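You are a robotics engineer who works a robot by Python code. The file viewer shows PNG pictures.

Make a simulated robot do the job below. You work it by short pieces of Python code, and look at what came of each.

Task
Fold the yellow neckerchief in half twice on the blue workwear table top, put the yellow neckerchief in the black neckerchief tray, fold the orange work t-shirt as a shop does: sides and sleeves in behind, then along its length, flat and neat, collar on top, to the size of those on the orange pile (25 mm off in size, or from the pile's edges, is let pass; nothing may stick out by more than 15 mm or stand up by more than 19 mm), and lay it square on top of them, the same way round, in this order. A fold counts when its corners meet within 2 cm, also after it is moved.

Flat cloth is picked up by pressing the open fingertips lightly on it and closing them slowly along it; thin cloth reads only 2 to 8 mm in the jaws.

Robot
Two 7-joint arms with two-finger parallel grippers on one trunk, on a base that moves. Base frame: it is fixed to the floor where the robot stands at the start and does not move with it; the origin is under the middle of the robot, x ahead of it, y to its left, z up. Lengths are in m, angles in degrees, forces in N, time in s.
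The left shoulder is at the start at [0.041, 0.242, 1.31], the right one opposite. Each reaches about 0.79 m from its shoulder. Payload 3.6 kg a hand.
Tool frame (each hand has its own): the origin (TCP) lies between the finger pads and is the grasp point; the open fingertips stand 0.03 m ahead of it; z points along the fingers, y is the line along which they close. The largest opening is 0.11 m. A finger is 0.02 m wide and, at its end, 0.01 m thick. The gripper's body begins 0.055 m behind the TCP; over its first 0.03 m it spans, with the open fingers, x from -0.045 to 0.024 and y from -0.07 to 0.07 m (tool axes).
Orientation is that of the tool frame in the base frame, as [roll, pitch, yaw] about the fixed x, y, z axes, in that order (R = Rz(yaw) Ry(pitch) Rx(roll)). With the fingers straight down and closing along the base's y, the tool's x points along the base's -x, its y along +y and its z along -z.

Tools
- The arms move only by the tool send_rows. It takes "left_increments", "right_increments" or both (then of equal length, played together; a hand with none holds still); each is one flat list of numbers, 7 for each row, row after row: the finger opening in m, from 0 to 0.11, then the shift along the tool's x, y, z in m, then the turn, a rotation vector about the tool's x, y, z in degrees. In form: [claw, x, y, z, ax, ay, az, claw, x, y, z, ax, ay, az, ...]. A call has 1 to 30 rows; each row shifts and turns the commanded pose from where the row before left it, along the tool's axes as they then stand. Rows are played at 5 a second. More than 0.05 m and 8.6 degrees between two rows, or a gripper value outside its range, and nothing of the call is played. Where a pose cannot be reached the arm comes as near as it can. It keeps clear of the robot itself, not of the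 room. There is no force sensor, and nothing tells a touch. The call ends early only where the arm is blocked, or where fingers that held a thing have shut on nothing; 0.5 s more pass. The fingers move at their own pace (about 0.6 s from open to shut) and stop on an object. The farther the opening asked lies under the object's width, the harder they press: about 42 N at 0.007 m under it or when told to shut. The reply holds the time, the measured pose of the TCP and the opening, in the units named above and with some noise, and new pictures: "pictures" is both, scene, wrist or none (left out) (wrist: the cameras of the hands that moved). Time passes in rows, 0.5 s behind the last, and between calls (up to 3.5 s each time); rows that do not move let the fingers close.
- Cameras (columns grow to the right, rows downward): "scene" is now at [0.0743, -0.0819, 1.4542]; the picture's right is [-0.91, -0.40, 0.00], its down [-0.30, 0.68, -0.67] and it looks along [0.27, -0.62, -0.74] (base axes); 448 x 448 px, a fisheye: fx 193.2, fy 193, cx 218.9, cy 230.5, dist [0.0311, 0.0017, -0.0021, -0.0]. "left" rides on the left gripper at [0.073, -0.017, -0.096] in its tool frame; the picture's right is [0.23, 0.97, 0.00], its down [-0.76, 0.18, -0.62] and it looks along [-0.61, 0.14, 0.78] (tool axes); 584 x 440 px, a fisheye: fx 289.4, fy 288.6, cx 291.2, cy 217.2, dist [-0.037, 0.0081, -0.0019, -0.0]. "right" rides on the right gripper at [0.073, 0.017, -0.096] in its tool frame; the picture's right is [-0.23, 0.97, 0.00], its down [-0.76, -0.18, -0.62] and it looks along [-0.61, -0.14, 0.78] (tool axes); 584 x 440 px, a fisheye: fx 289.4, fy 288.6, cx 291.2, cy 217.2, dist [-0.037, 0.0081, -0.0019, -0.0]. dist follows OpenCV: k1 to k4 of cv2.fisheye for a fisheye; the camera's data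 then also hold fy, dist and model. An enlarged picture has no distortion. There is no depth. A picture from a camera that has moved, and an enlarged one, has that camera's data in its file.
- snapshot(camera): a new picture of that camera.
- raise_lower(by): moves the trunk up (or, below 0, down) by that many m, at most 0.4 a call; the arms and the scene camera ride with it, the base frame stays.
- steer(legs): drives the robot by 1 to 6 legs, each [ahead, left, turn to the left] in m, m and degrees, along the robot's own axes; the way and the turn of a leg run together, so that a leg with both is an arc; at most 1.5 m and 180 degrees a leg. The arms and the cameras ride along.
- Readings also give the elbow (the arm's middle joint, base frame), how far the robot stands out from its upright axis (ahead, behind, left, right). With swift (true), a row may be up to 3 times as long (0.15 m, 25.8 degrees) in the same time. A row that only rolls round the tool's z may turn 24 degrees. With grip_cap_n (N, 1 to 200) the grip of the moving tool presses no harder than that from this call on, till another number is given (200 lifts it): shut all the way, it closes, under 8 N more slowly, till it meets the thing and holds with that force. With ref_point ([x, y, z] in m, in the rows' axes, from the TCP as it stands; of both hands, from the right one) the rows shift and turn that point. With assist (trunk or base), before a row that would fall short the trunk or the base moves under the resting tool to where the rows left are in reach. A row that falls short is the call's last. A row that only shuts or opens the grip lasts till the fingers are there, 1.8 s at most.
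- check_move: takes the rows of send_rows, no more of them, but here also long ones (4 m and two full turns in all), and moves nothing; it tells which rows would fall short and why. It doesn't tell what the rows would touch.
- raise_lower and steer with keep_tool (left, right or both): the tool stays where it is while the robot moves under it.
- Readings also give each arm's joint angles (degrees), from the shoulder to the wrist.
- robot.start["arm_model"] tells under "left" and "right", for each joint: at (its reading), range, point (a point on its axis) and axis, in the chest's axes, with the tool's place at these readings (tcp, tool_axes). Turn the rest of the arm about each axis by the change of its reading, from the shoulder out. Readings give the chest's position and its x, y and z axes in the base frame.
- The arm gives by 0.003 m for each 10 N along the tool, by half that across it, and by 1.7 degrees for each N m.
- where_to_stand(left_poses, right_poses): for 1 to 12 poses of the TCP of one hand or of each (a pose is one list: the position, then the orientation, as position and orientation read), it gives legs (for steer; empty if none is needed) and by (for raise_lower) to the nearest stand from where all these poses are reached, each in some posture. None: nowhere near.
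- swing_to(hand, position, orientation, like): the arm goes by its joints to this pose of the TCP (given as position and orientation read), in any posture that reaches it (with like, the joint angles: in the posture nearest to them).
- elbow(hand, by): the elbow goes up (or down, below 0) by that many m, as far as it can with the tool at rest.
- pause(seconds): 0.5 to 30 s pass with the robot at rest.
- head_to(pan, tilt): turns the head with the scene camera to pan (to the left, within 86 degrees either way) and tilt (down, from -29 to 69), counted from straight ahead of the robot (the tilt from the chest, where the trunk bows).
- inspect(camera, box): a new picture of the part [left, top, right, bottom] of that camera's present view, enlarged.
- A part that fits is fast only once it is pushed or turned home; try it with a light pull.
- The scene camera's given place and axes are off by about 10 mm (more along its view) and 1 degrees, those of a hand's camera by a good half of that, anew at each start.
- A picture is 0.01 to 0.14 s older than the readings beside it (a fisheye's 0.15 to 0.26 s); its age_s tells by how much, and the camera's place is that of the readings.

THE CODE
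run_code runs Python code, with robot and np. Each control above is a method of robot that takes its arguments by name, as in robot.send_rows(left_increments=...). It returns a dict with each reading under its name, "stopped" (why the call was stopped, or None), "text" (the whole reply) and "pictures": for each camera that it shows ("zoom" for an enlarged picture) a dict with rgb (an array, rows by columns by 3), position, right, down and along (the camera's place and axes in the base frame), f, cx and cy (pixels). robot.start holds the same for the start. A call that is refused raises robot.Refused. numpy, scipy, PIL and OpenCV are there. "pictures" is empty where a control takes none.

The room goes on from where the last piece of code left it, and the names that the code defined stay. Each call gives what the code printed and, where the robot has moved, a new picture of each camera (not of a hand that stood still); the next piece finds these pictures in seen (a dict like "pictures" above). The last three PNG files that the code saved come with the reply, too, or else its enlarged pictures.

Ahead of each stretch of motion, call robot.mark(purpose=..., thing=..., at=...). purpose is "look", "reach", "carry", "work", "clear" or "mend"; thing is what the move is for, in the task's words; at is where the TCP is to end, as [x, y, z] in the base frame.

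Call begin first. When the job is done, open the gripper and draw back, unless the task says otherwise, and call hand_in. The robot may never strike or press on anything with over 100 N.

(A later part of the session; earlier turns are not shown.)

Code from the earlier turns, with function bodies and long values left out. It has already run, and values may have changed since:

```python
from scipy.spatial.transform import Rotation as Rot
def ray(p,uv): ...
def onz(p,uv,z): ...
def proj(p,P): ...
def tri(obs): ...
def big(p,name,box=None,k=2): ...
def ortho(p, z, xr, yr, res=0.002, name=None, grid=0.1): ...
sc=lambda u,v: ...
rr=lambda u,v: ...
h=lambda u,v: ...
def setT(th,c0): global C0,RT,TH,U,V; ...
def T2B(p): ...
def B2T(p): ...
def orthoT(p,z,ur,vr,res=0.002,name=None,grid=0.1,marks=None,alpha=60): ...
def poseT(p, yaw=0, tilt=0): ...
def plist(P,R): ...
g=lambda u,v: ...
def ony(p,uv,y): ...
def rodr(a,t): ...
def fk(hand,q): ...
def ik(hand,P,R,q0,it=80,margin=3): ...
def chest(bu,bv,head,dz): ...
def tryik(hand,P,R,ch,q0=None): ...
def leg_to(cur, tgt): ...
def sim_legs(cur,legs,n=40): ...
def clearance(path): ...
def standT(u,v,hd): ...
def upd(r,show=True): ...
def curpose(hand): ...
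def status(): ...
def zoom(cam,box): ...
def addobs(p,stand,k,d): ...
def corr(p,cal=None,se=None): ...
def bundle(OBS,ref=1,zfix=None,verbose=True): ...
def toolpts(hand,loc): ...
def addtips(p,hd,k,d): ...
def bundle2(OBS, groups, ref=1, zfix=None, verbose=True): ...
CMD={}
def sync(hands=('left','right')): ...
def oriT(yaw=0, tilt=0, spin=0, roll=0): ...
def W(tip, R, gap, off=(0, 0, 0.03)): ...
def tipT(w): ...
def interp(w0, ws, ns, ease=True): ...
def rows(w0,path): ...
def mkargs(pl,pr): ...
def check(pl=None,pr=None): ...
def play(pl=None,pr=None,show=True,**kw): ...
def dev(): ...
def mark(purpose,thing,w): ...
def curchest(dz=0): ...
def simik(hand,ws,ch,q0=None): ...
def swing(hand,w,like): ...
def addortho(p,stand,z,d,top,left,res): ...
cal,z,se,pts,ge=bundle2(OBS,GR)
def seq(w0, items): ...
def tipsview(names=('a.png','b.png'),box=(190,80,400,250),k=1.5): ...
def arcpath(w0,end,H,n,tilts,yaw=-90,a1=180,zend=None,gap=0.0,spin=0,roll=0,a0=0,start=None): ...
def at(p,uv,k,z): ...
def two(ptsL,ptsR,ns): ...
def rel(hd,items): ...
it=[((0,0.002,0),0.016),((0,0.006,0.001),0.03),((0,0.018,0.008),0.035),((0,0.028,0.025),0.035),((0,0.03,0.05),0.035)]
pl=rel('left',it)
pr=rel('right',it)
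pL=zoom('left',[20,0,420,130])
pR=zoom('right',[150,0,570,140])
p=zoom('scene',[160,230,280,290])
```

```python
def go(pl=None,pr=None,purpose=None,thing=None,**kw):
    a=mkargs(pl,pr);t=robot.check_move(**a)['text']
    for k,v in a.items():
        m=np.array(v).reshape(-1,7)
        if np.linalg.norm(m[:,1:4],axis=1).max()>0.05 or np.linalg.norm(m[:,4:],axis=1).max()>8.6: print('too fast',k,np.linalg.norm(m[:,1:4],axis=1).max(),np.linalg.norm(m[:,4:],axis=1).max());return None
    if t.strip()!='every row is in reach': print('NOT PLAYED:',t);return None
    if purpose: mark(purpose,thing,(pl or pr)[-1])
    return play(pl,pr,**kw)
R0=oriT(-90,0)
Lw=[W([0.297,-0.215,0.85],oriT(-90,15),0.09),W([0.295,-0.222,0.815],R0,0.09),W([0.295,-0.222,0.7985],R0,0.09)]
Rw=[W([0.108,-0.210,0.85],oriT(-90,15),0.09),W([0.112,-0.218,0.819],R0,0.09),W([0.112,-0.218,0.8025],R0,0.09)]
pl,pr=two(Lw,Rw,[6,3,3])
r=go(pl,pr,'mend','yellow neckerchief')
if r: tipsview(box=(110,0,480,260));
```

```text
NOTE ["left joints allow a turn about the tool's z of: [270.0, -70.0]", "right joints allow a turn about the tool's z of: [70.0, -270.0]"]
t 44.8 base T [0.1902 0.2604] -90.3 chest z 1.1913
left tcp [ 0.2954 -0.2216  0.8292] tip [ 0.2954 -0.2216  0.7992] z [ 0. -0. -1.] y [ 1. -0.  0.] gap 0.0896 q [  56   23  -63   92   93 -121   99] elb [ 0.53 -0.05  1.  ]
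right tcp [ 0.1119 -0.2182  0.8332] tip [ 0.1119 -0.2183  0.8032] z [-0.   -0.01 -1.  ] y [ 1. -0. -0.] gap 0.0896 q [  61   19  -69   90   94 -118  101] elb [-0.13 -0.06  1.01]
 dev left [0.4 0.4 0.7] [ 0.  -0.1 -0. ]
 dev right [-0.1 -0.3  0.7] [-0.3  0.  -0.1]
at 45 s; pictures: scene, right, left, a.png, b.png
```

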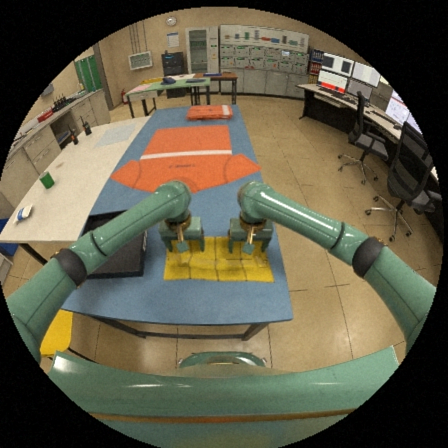

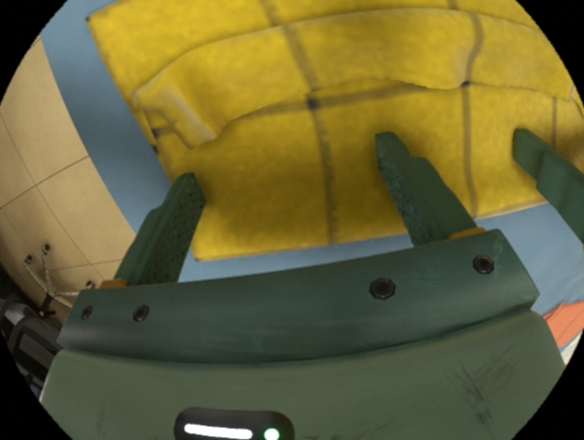

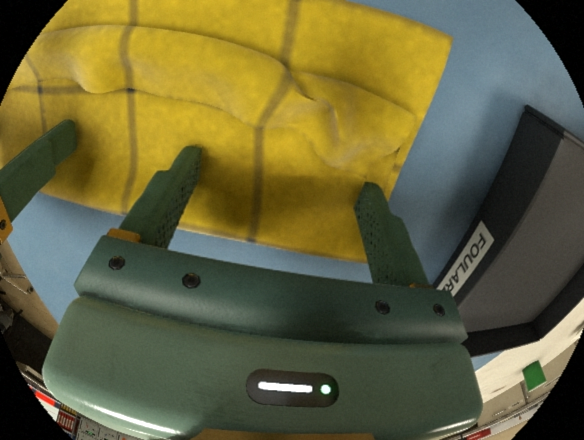

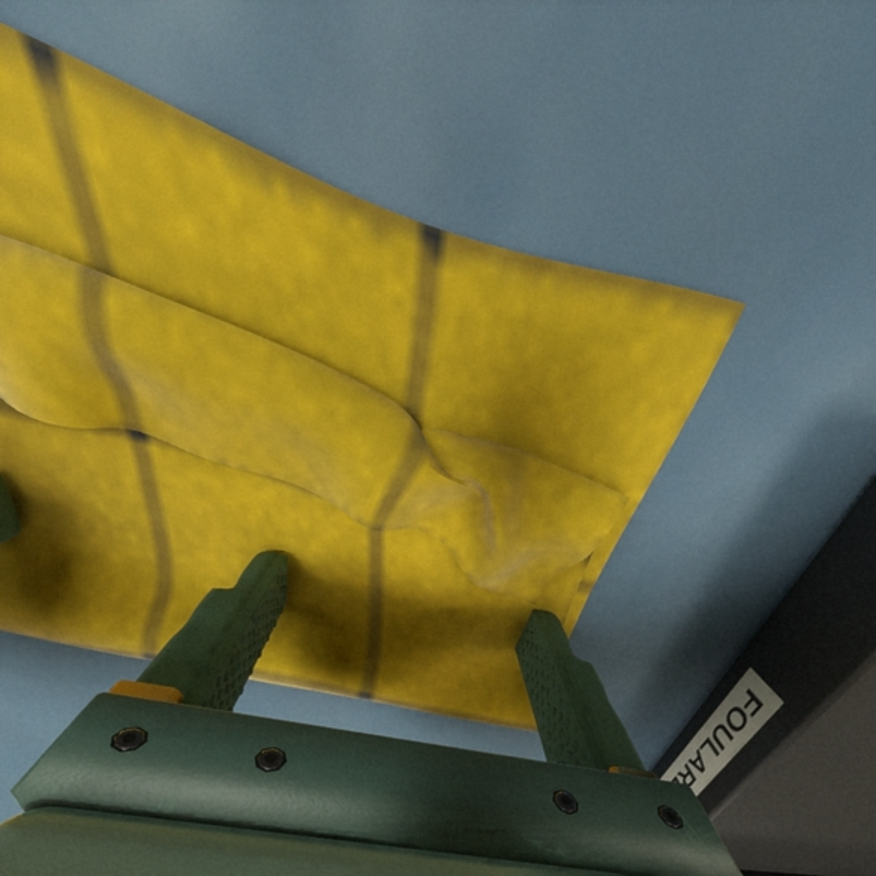

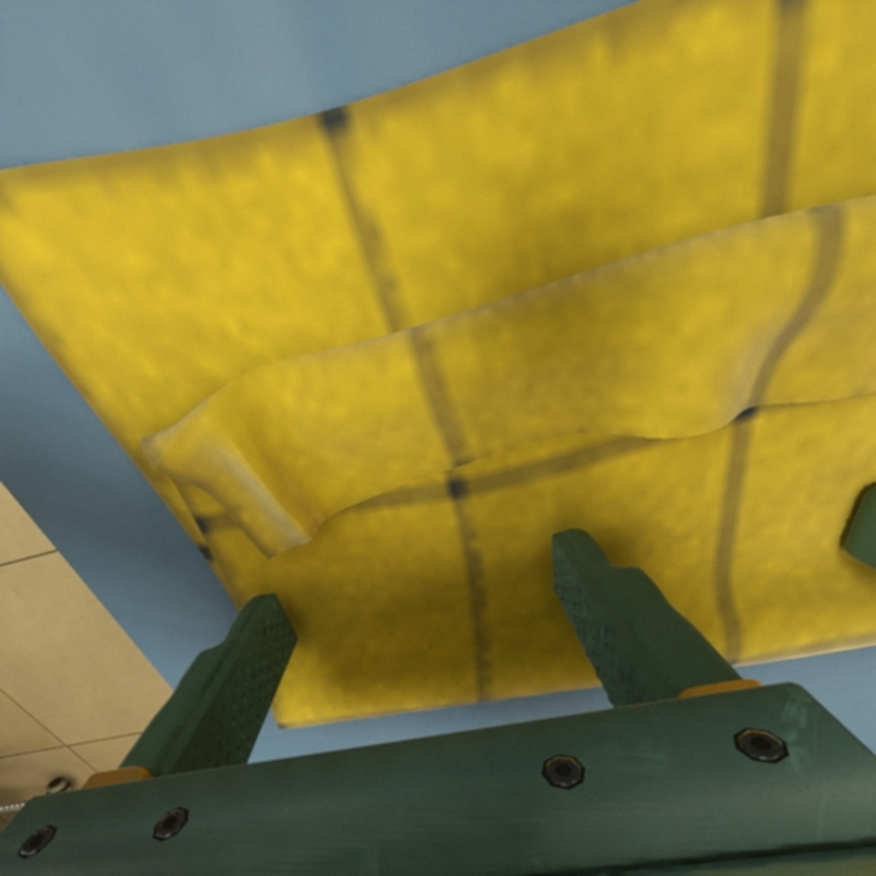

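```python
pL=zoom('left',[60,0,500,200]);pR=zoom('right',[60,0,500,200])
orthoT([corr(pL)],0.797,(0.1,0.40),(-0.30,-0.08),0.0003,'a.png',grid=0.05);
orthoT([corr(pR)],0.801,(0.0,0.30),(-0.30,-0.08),0.0003,'b.png',grid=0.05);
for a,b in[('00','10'),('10','20'),('20','30'),('30','40'),('00','20'),('20','40')]: print(a,b,np.linalg.norm(pts[a]-pts[b]))
print(B2T(corr(pL)['position']),B2T(corr(pR)['position']))
```

```text
00 10 0.0806659838296933
10 20 0.08079857361007584
20 30 0.08114119700376292
30 40 0.07861486604553203
00 20 0.1613361294790277
20 40 0.1592105635903812
[ 0.2811 -0.1423  0.9332] [ 0.1308 -0.1537  0.9242]
at 45 s; pictures: a.png, b.png
```

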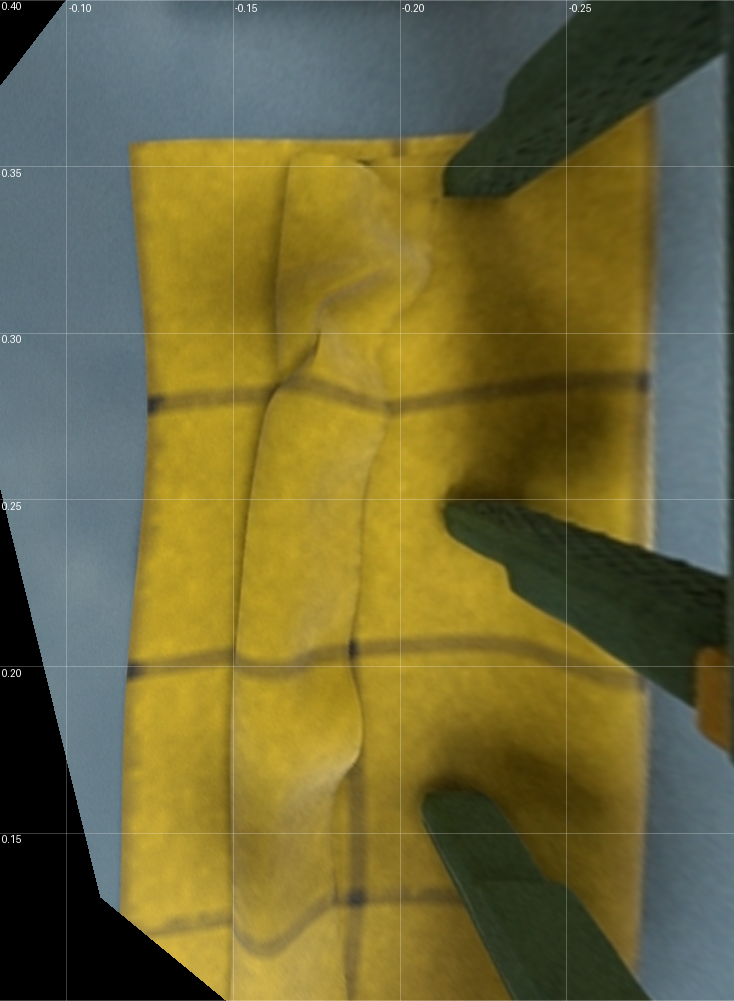

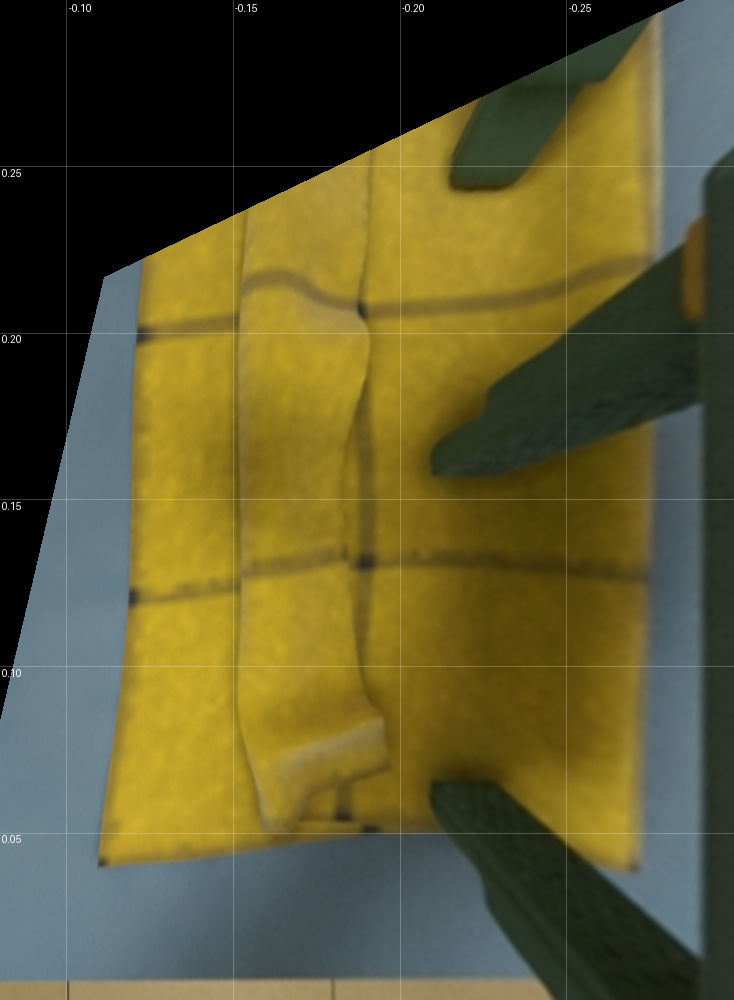

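```python
pl,pr=two([W([0.295,-0.172,0.799],R0,0.09)],[W([0.112,-0.166,0.803],R0,0.09)],[6])
r=go(pl,pr,'mend','yellow neckerchief')
def handorthos(ur1=(0.1,0.40),ur2=(0.0,0.30),vr=(-0.30,-0.06),box=(60,0,500,200),res=0.0003):
    pL=zoom('left',box);pR=zoom('right',box)
    orthoT([corr(pL)],0.797,ur1,vr,res,'a.png',grid=0.05);orthoT([corr(pR)],0.801,ur2,vr,res,'b.png',grid=0.05)
handorthos()
```

```text
NOTE ["left joints allow a turn about the tool's z of: [280.0, -60.0]", "right joints allow a turn about the tool's z of: [60.0, -280.0]"]
t 46.3 base T [0.1902 0.2604] -90.3 chest z 1.1913
left tcp [ 0.2956 -0.1717  0.8292] tip [ 0.2956 -0.1718  0.7992] z [ 0. -0. -1.] y [1. 0. 0.] gap 0.0896 q [  54   27  -66  104   94 -122  108] elb [ 0.55 -0.03  0.99]
right tcp [ 0.1116 -0.1657  0.8335] tip [ 0.1117 -0.1659  0.8035] z [ 0.   -0.01 -1.  ] y [ 1. -0.  0.] gap 0.0896 q [  59   24  -72  102   95 -119  111] elb [-0.15 -0.05  1.01]
 dev left [0.6 0.2 0.2] [-0.1 -0.1  0. ]
 dev right [-0.3  0.1  0.5] [-0.3 -0.1 -0.2]
at 46 s; pictures: scene, right, left, a.png, b.png
```

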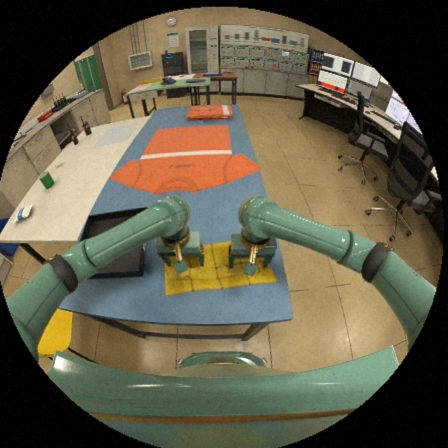

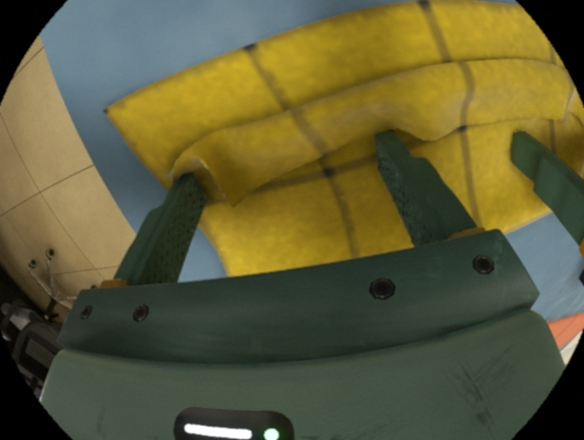

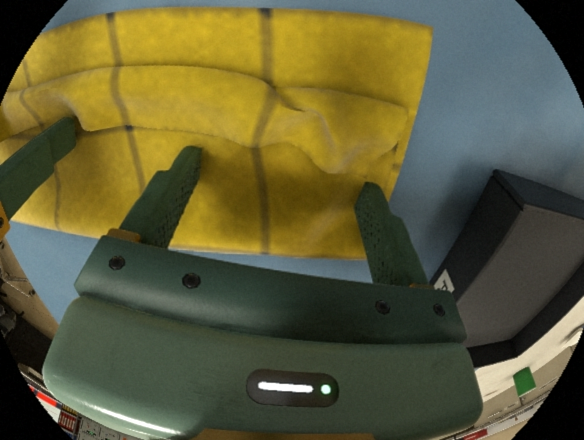

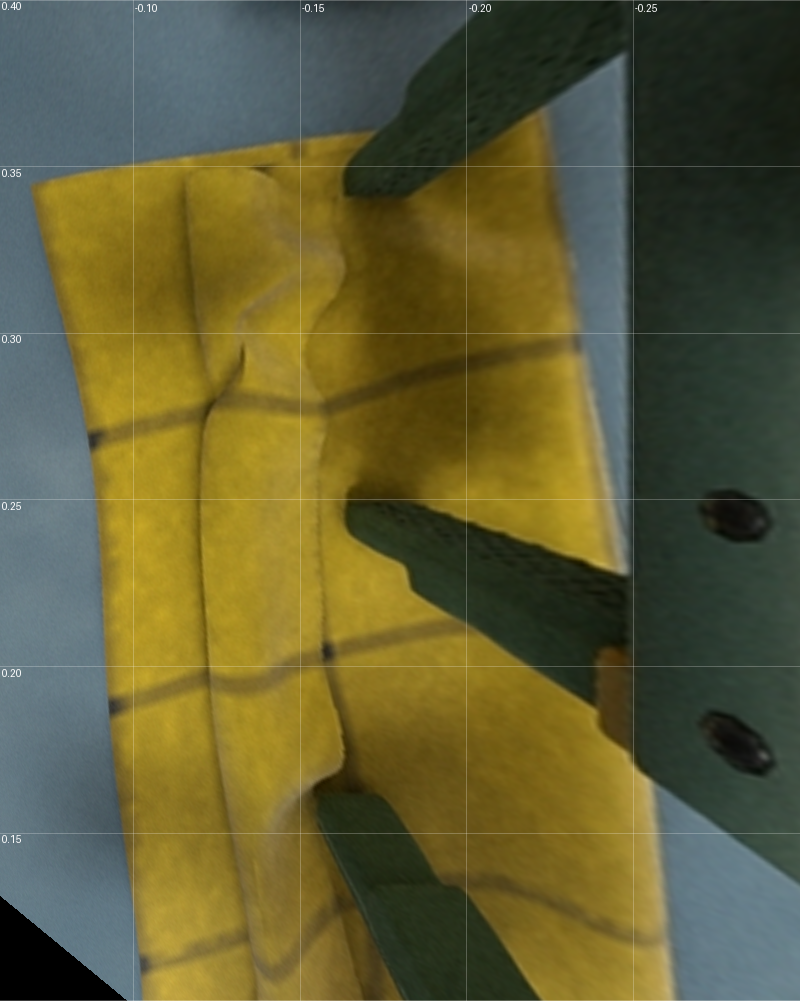

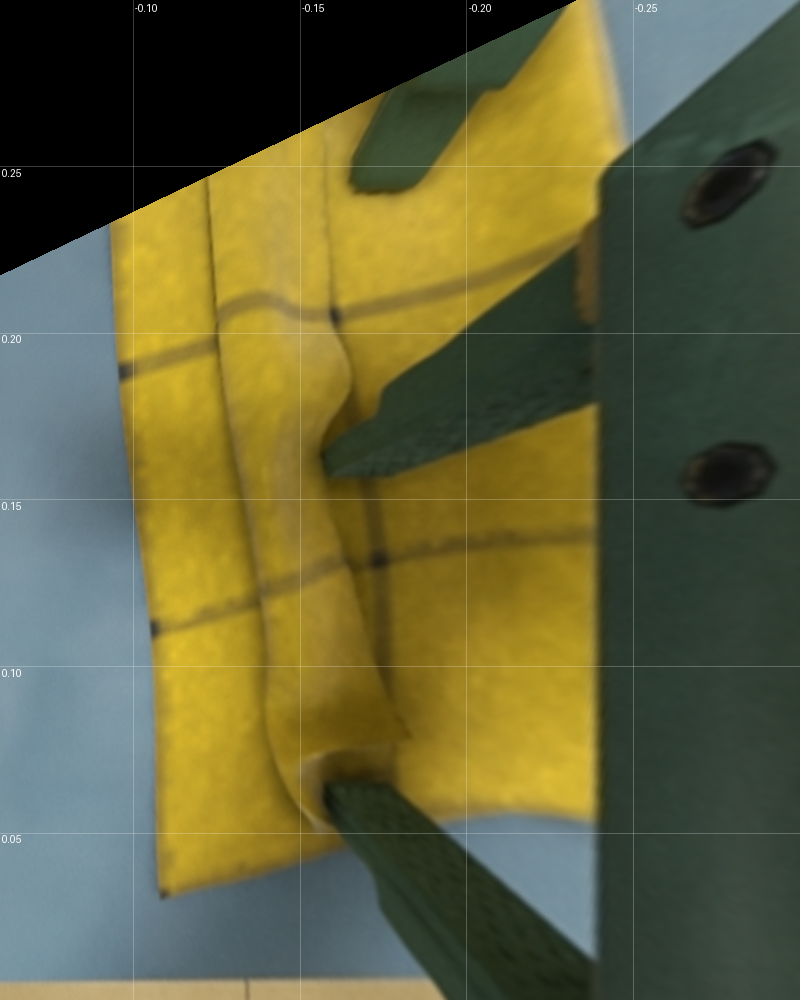

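```python
def rollu(R,deg): return RT@Rot.from_euler('y',deg,degrees=True).as_matrix()@RT.T@R   # deg<0: +u side goes up
wl=W([0.295,-0.172,0.7965],rollu(R0,-0.7),0.09)
pl=interp(CMD['left'],[wl],[2])+[wl]*6
pr=[list(CMD['right'])]*2+interp(CMD['right'],[W([0.110,-0.118,0.803],R0,0.09)],[6])
r=go(pl,pr,'mend','yellow neckerchief')
handorthos(vr=(-0.28,-0.04))
```

```text
NOTE ["left joints allow a turn about the tool's z of: [280.0, -60.0]", "right joints allow a turn about the tool's z of: [50.0, -290.0]"]
t 48.4 base T [0.1902 0.2604] -90.3 chest z 1.191
left tcp [ 0.2951 -0.1721  0.8283] tip [ 0.2955 -0.1721  0.7983] z [ 0.01  0.   -1.  ] y [1.   0.   0.01] gap 0.0896 q [  54   27  -67  104   95 -123  109] elb [ 0.55 -0.04  1.  ]
right tcp [ 0.1097 -0.1178  0.8329] tip [ 0.1097 -0.1179  0.8029] z [ 0.   -0.01 -1.  ] y [ 1. -0.  0.] gap 0.0896 q [  56   26  -75  113   95 -121  120] elb [-0.17 -0.03  1.  ]
 dev left [ 0.5 -0.1  1.8] [ 0.  -0.1  0.1]
 dev right [-0.3  0.1 -0.1] [-0.3 -0.1 -0.2]
at 48 s; pictures: scene, right, a.png, b.png
```

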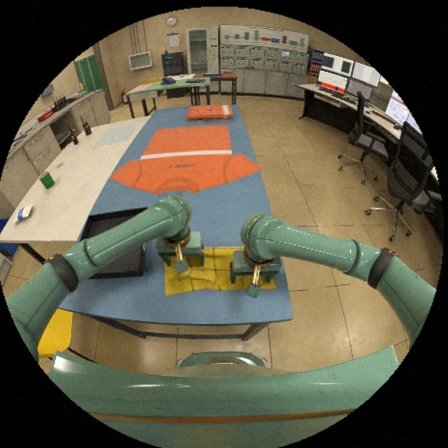

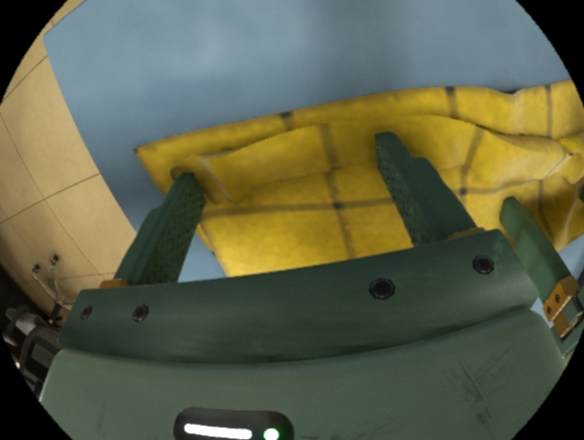

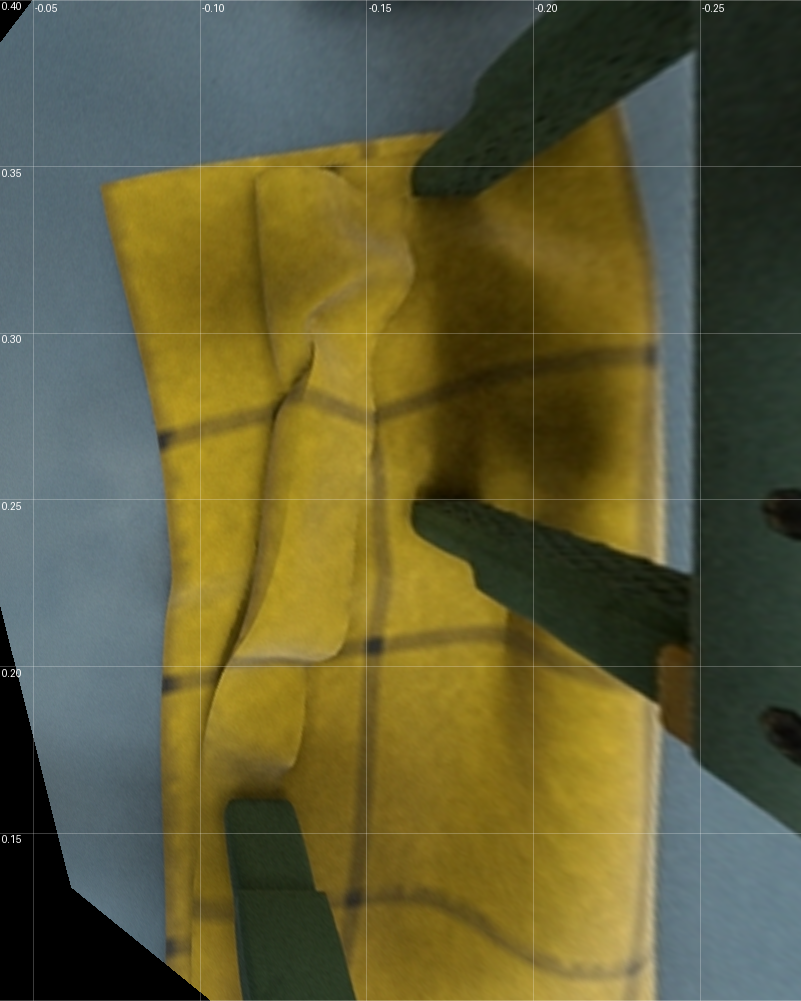

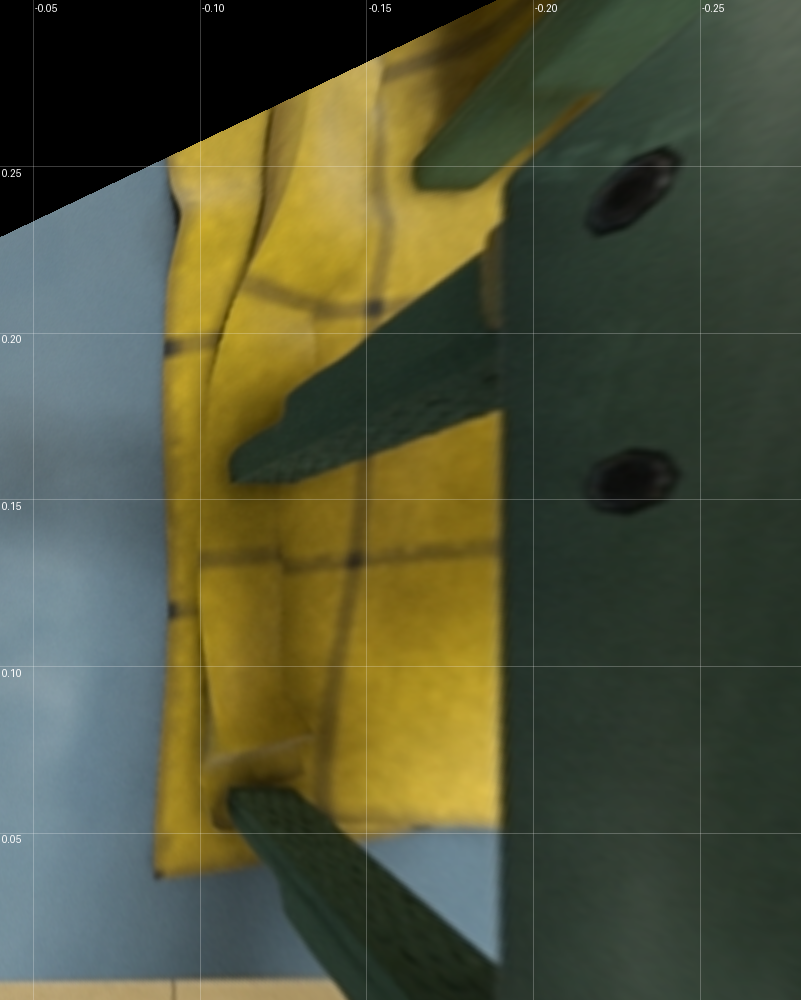

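```python
Lw=[W([0.295,-0.172,0.82],R0,0.09),W([0.33,-0.25,0.89],oriT(-90,0),0.04)]
Rw=[W([0.110,-0.120,0.825],R0,0.09),W([0.07,-0.25,0.894],oriT(-90,0),0.04)]
pl,pr=two(Lw,Rw,[2,5])
r=go(pl,pr,'mend','yellow neckerchief')
pL=zoom('left',[40,0,500,220]);pR=zoom('right',[80,0,540,220])
orthoT([corr(pL)],0.797,(0.0,0.40),(-0.29,-0.04),0.0004,'a.png',grid=0.05);orthoT([corr(pR)],0.801,(0.0,0.40),(-0.29,-0.04),0.0004,'b.png',grid=0.05)
p=zoom('scene',[155,225,285,305]);orthoT([corr(p)],0.798,(-0.0,0.40),(-0.29,-0.04),0.0004,'c.png',grid=0.05);
```

```text
NOTE ["left joints allow a turn about the tool's z of: [290.0, -70.0]", "right joints allow a turn about the tool's z of: [70.0, -290.0]"]
t 50.3 base T [0.1902 0.2605] -90.3 chest z 1.1913
left tcp [ 0.3295 -0.2499  0.9205] tip [ 0.3298 -0.2498  0.8905] z [ 0.01  0.   -1.  ] y [1.   0.   0.01] gap 0.0396 q [  68   28  -62   94  111 -130  105] elb [ 0.55 -0.07  1.06]
right tcp [ 0.0697 -0.2491  0.9252] tip [ 0.0697 -0.2492  0.8952] z [-0. -0. -1.] y [ 1. -0. -0.] gap 0.0399 q [  72   25  -66   92  111 -127  104] elb [-0.16 -0.08  1.07]
 dev left [-0.2  0.2  0.5] [ 0.2 -0.4  0.1]
 dev right [-0.3  0.8  1.2] [-0.2  0.  -0.2]
at 50 s; pictures: scene, right, left, a.png, b.png, c.png
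```

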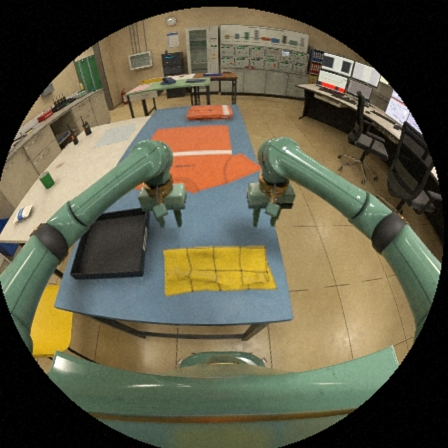

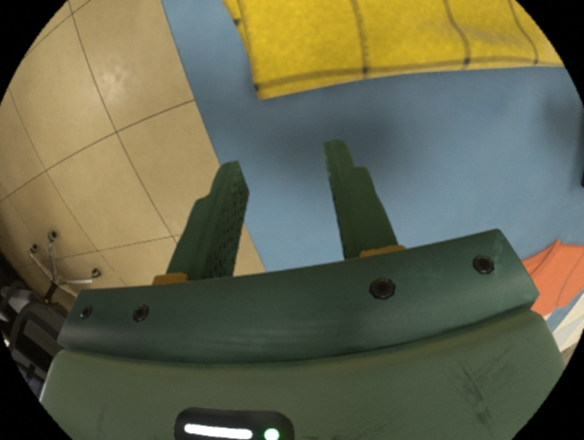

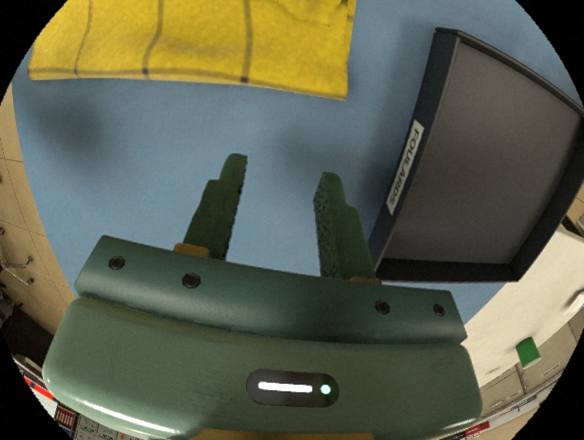

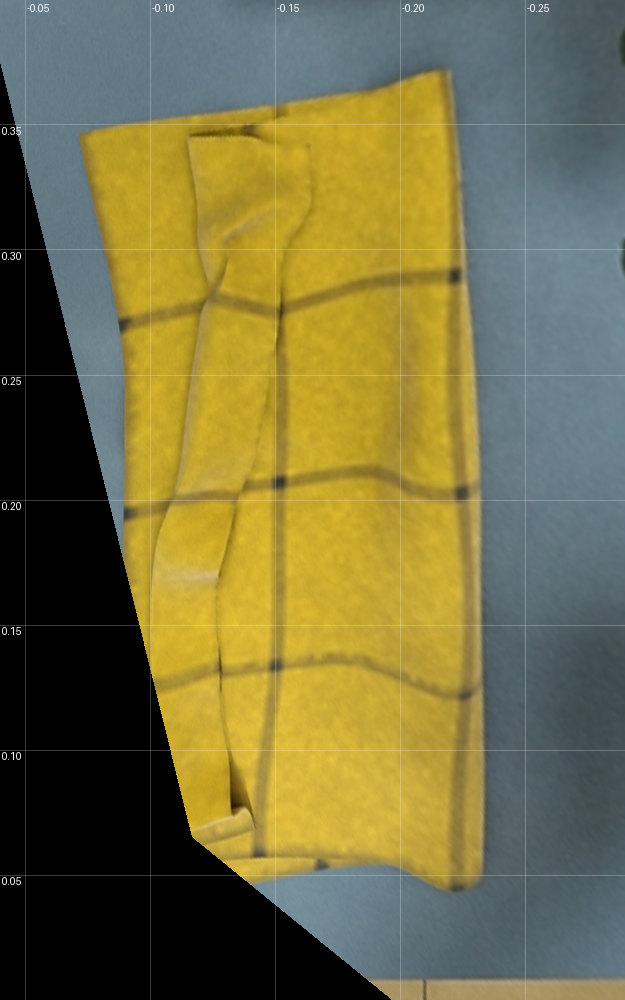

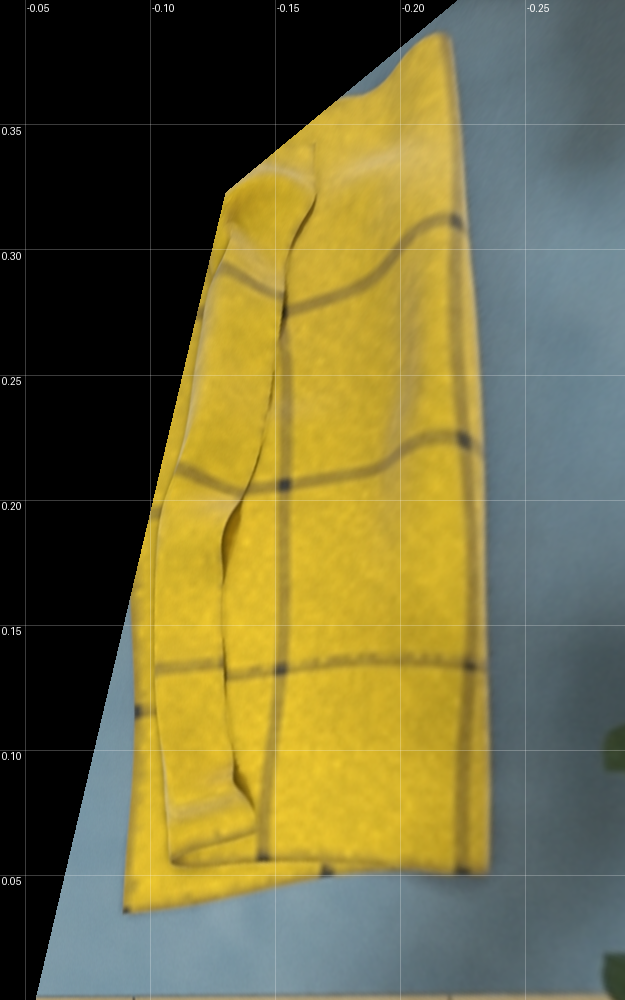

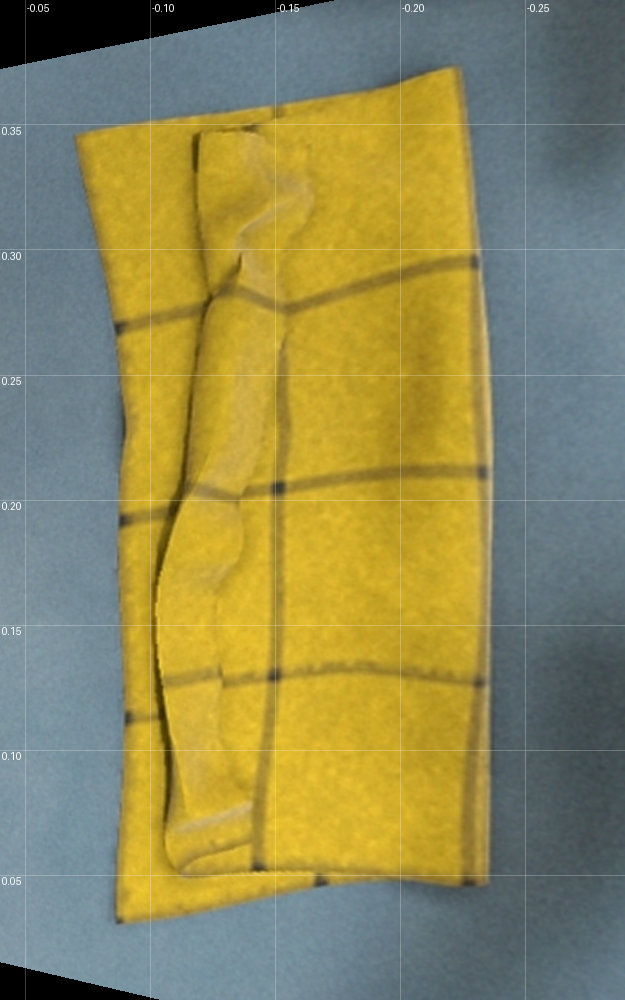

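```python
RL=oriT(-90,0,-90);RR=oriT(-90,0,90);print(RT.T@RL,RT.T@RR)
Lw=[W([0.335,-0.222,0.85],oriT(-90,0,-75),0.036),W([0.335,-0.208,0.822],RL,0.036)]
Rw=[W([0.078,-0.230,0.854],oriT(-90,0,75),0.036),W([0.078,-0.220,0.825],RR,0.036)]
pl,pr=two(Lw,Rw,[10,3])
r=go(pl,pr,'mend','yellow neckerchief')
if r: tipsview(box=(150,0,430,250),k=2);
```

```text
[[ 1.  0.  0.]
 [ 0. -1.  0.]
 [ 0.  0. -1.]] [[-1.  0.  0.]
 [-0.  1.  0.]
 [ 0.  0. -1.]]
NOTE ["left joints allow a turn about the tool's z of: [190.0, -160.0]", "right joints allow a turn about the tool's z of: [160.0, -190.0]"]
t 53.5 base T [0.1902 0.2604] -90.3 chest z 1.1914
left tcp [ 0.3353 -0.2079  0.8513] tip [ 0.3353 -0.2078  0.8213] z [ 0.  0. -1.] y [ 0. -1. -0.] gap 0.0365 q [  47   25  -48  100   98 -138   14] elb [ 0.54 -0.02  0.97]
right tcp [ 0.0777 -0.2195  0.8554] tip [ 0.0777 -0.2195  0.8254] z [-0. -0. -1.] y [ 0.01  1.   -0.  ] gap 0.037 q [  54   21  -55   95   97 -132   14] elb [-0.14 -0.04  0.99]
 dev left [ 0.3  0.2 -0.7] [ 0.1 -0.1  0.1]
 dev right [-0.3  0.5  0.4] [-0.1  0.  -0.3]
at 54 s; pictures: scene, right, left, a.png, b.png
```

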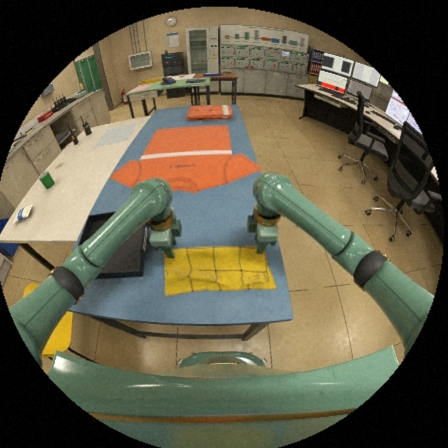

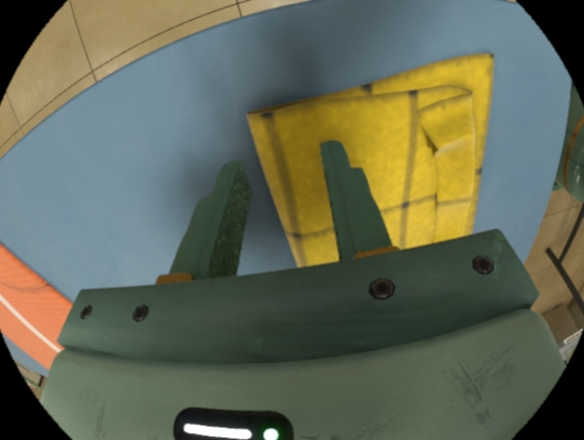

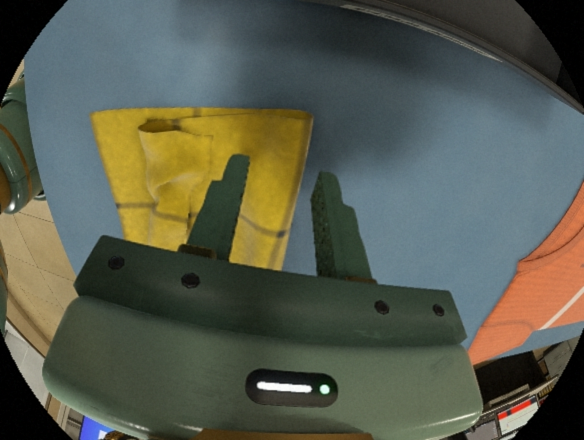

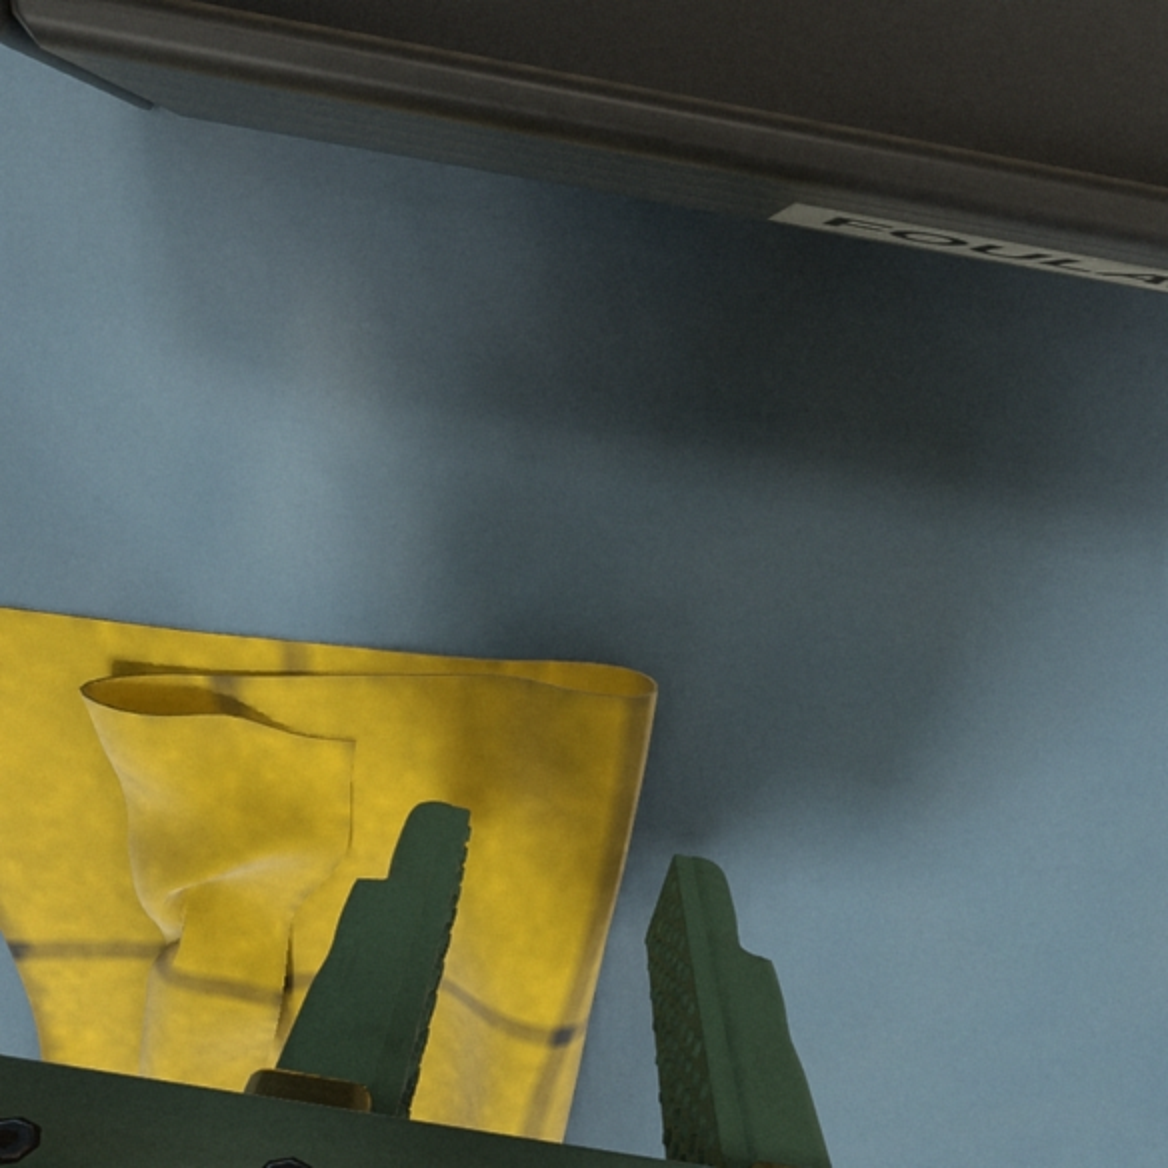

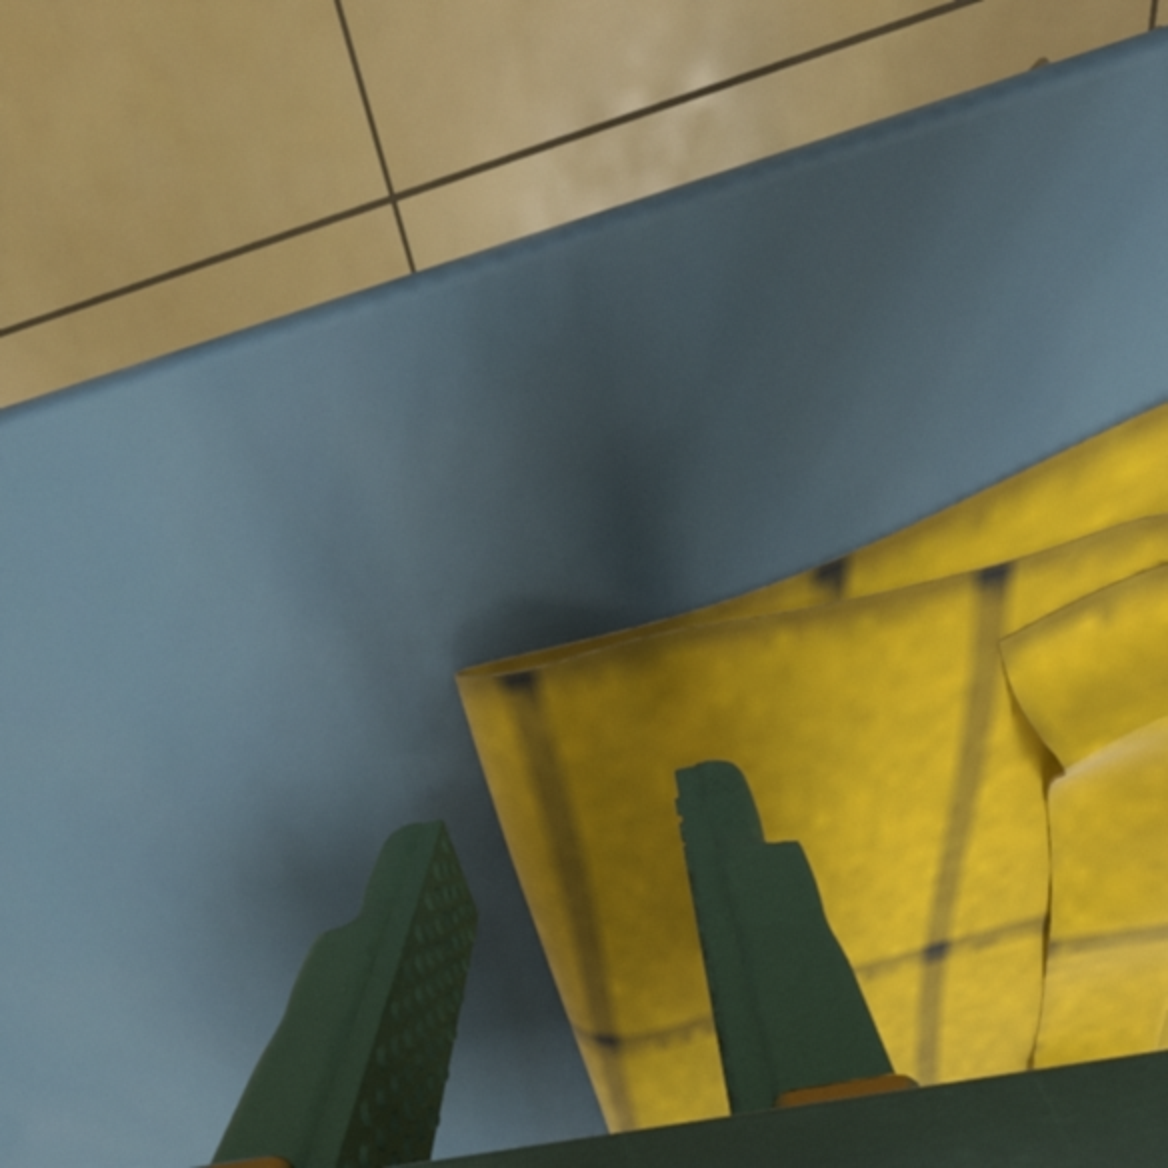

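```python
pL=zoom('left',(150,0,430,250));pR=zoom('right',(150,0,430,250))
for uv in[(657,690),(637,800),(612,930),(585,1040)]: print('L apex',at(pL,uv,2,0.803))
for uv in[(637,710),(563,1037)]: print('L j2',at(pL,uv,2,0.808))
print('L marks',at(pL,(295,655),2,0.796),at(pL,(228,685),2,0.798))
for uv in[(457,675),(490,790),(530,900),(575,1025)]: print('R apex',at(pR,uv,2,0.806))
for uv in[(518,682),(605,1040)]: print('R j2',at(pR,uv,2,0.811))
print('R marks',at(pR,(830,573),2,0.7995),at(pR,(992,573),2,0.801))
```

```text
L apex [ 0.3683 -0.2188  0.803 ]
L apex [ 0.3464 -0.2212  0.803 ]
L apex [ 0.3147 -0.2244  0.803 ]
L apex [ 0.281  -0.2264  0.803 ]
L j2 [ 0.3656 -0.2155  0.808 ]
L j2 [ 0.285 -0.22   0.808]
L marks [ 0.356 -0.152  0.796] [ 0.348  -0.1404  0.798 ]
R apex [ 0.0508 -0.2328  0.806 ]
R apex [ 0.0718 -0.2336  0.806 ]
R apex [ 0.0962 -0.2329  0.806 ]
R apex [ 0.1304 -0.2321  0.806 ]
R j2 [ 0.0527 -0.2223  0.811 ]
R j2 [ 0.1319 -0.2255  0.811 ]
R marks [ 0.0508 -0.1699  0.7995] [ 0.0563 -0.1449  0.801 ]
at 54 s; pictures: 120_zoom.png, 121_zoom.png
```

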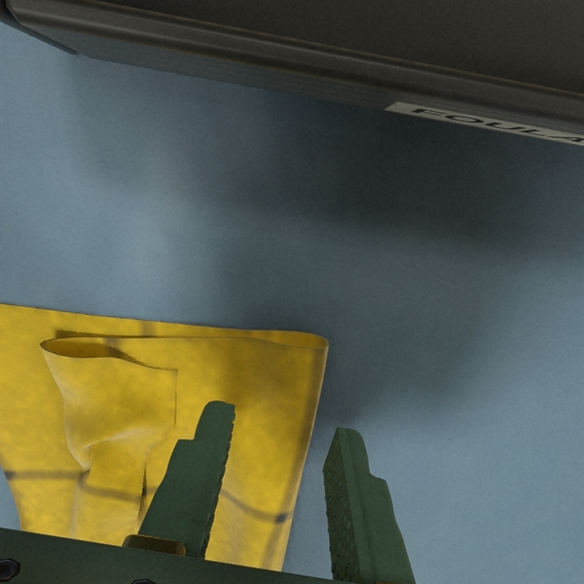

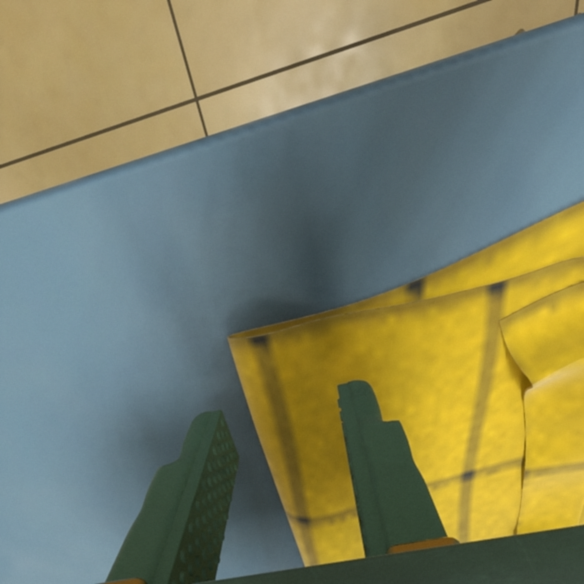

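```python
pl,pr=two([W([0.340,-0.213,0.8005],RL,0.025)],[W([0.076,-0.2185,0.8038],RR,0.036)],[3])
def closing(w0,g0,gs,farshift,dirv):
    # the finger on side dirv (unit vector, table frame) moves inward by farshift only
    out=[]
    for g_ in gs:
        f=(g0-max(g_,0.002))/(g0-0.002)
        out.append([w0[0]+RT@(np.array(dirv,float)*((g0-max(g_,0.002))/2-farshift*f)),w0[1],g_])
    return out
pl+=closing(pl[-1],0.025,[0.025,0.025,0.021,0.017,0.013,0.009,0.005,0,0],0.004,(0,-1,0))
pr+=closing(pr[-1],0.036,[0.036,0.031,0.026,0.021,0.016,0.011,0.006,0,0],0.004,(0,-1,0))
r=go(pl,pr,'mend','yellow neckerchief')
pL,pR=tipsview(box=(130,20,500,250),k=2);
```

```text
NOTE ["left joints allow a turn about the tool's z of: [170.0, -160.0]", "right joints allow a turn about the tool's z of: [160.0, -170.0]"]
t 56.0 base T [0.1902 0.2604] -90.3 chest z 1.1914
left tcp [ 0.3397 -0.2202  0.8303] tip [ 0.3398 -0.2201  0.8003] z [ 0.  0. -1.] y [ 0. -1. -0.] gap 0.002 q [  46   23  -46   96   92 -133    6] elb [ 0.53 -0.01  0.97]
right tcp [ 0.0753 -0.2309  0.8344] tip [ 0.0753 -0.2311  0.8044] z [-0.   -0.01 -1.  ] y [ 0.01  1.   -0.01] gap 0.0018 q [  52   19  -54   90   91 -128    7] elb [-0.13 -0.03  0.98]
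 dev left [-0.2  0.4 -0.2] [ 0.1 -0.2  0.1]
 dev right [-0.7  0.4  0.6] [-0.3  0.  -0.3]
at 56 s; pictures: scene, right, left, a.png, b.png
```

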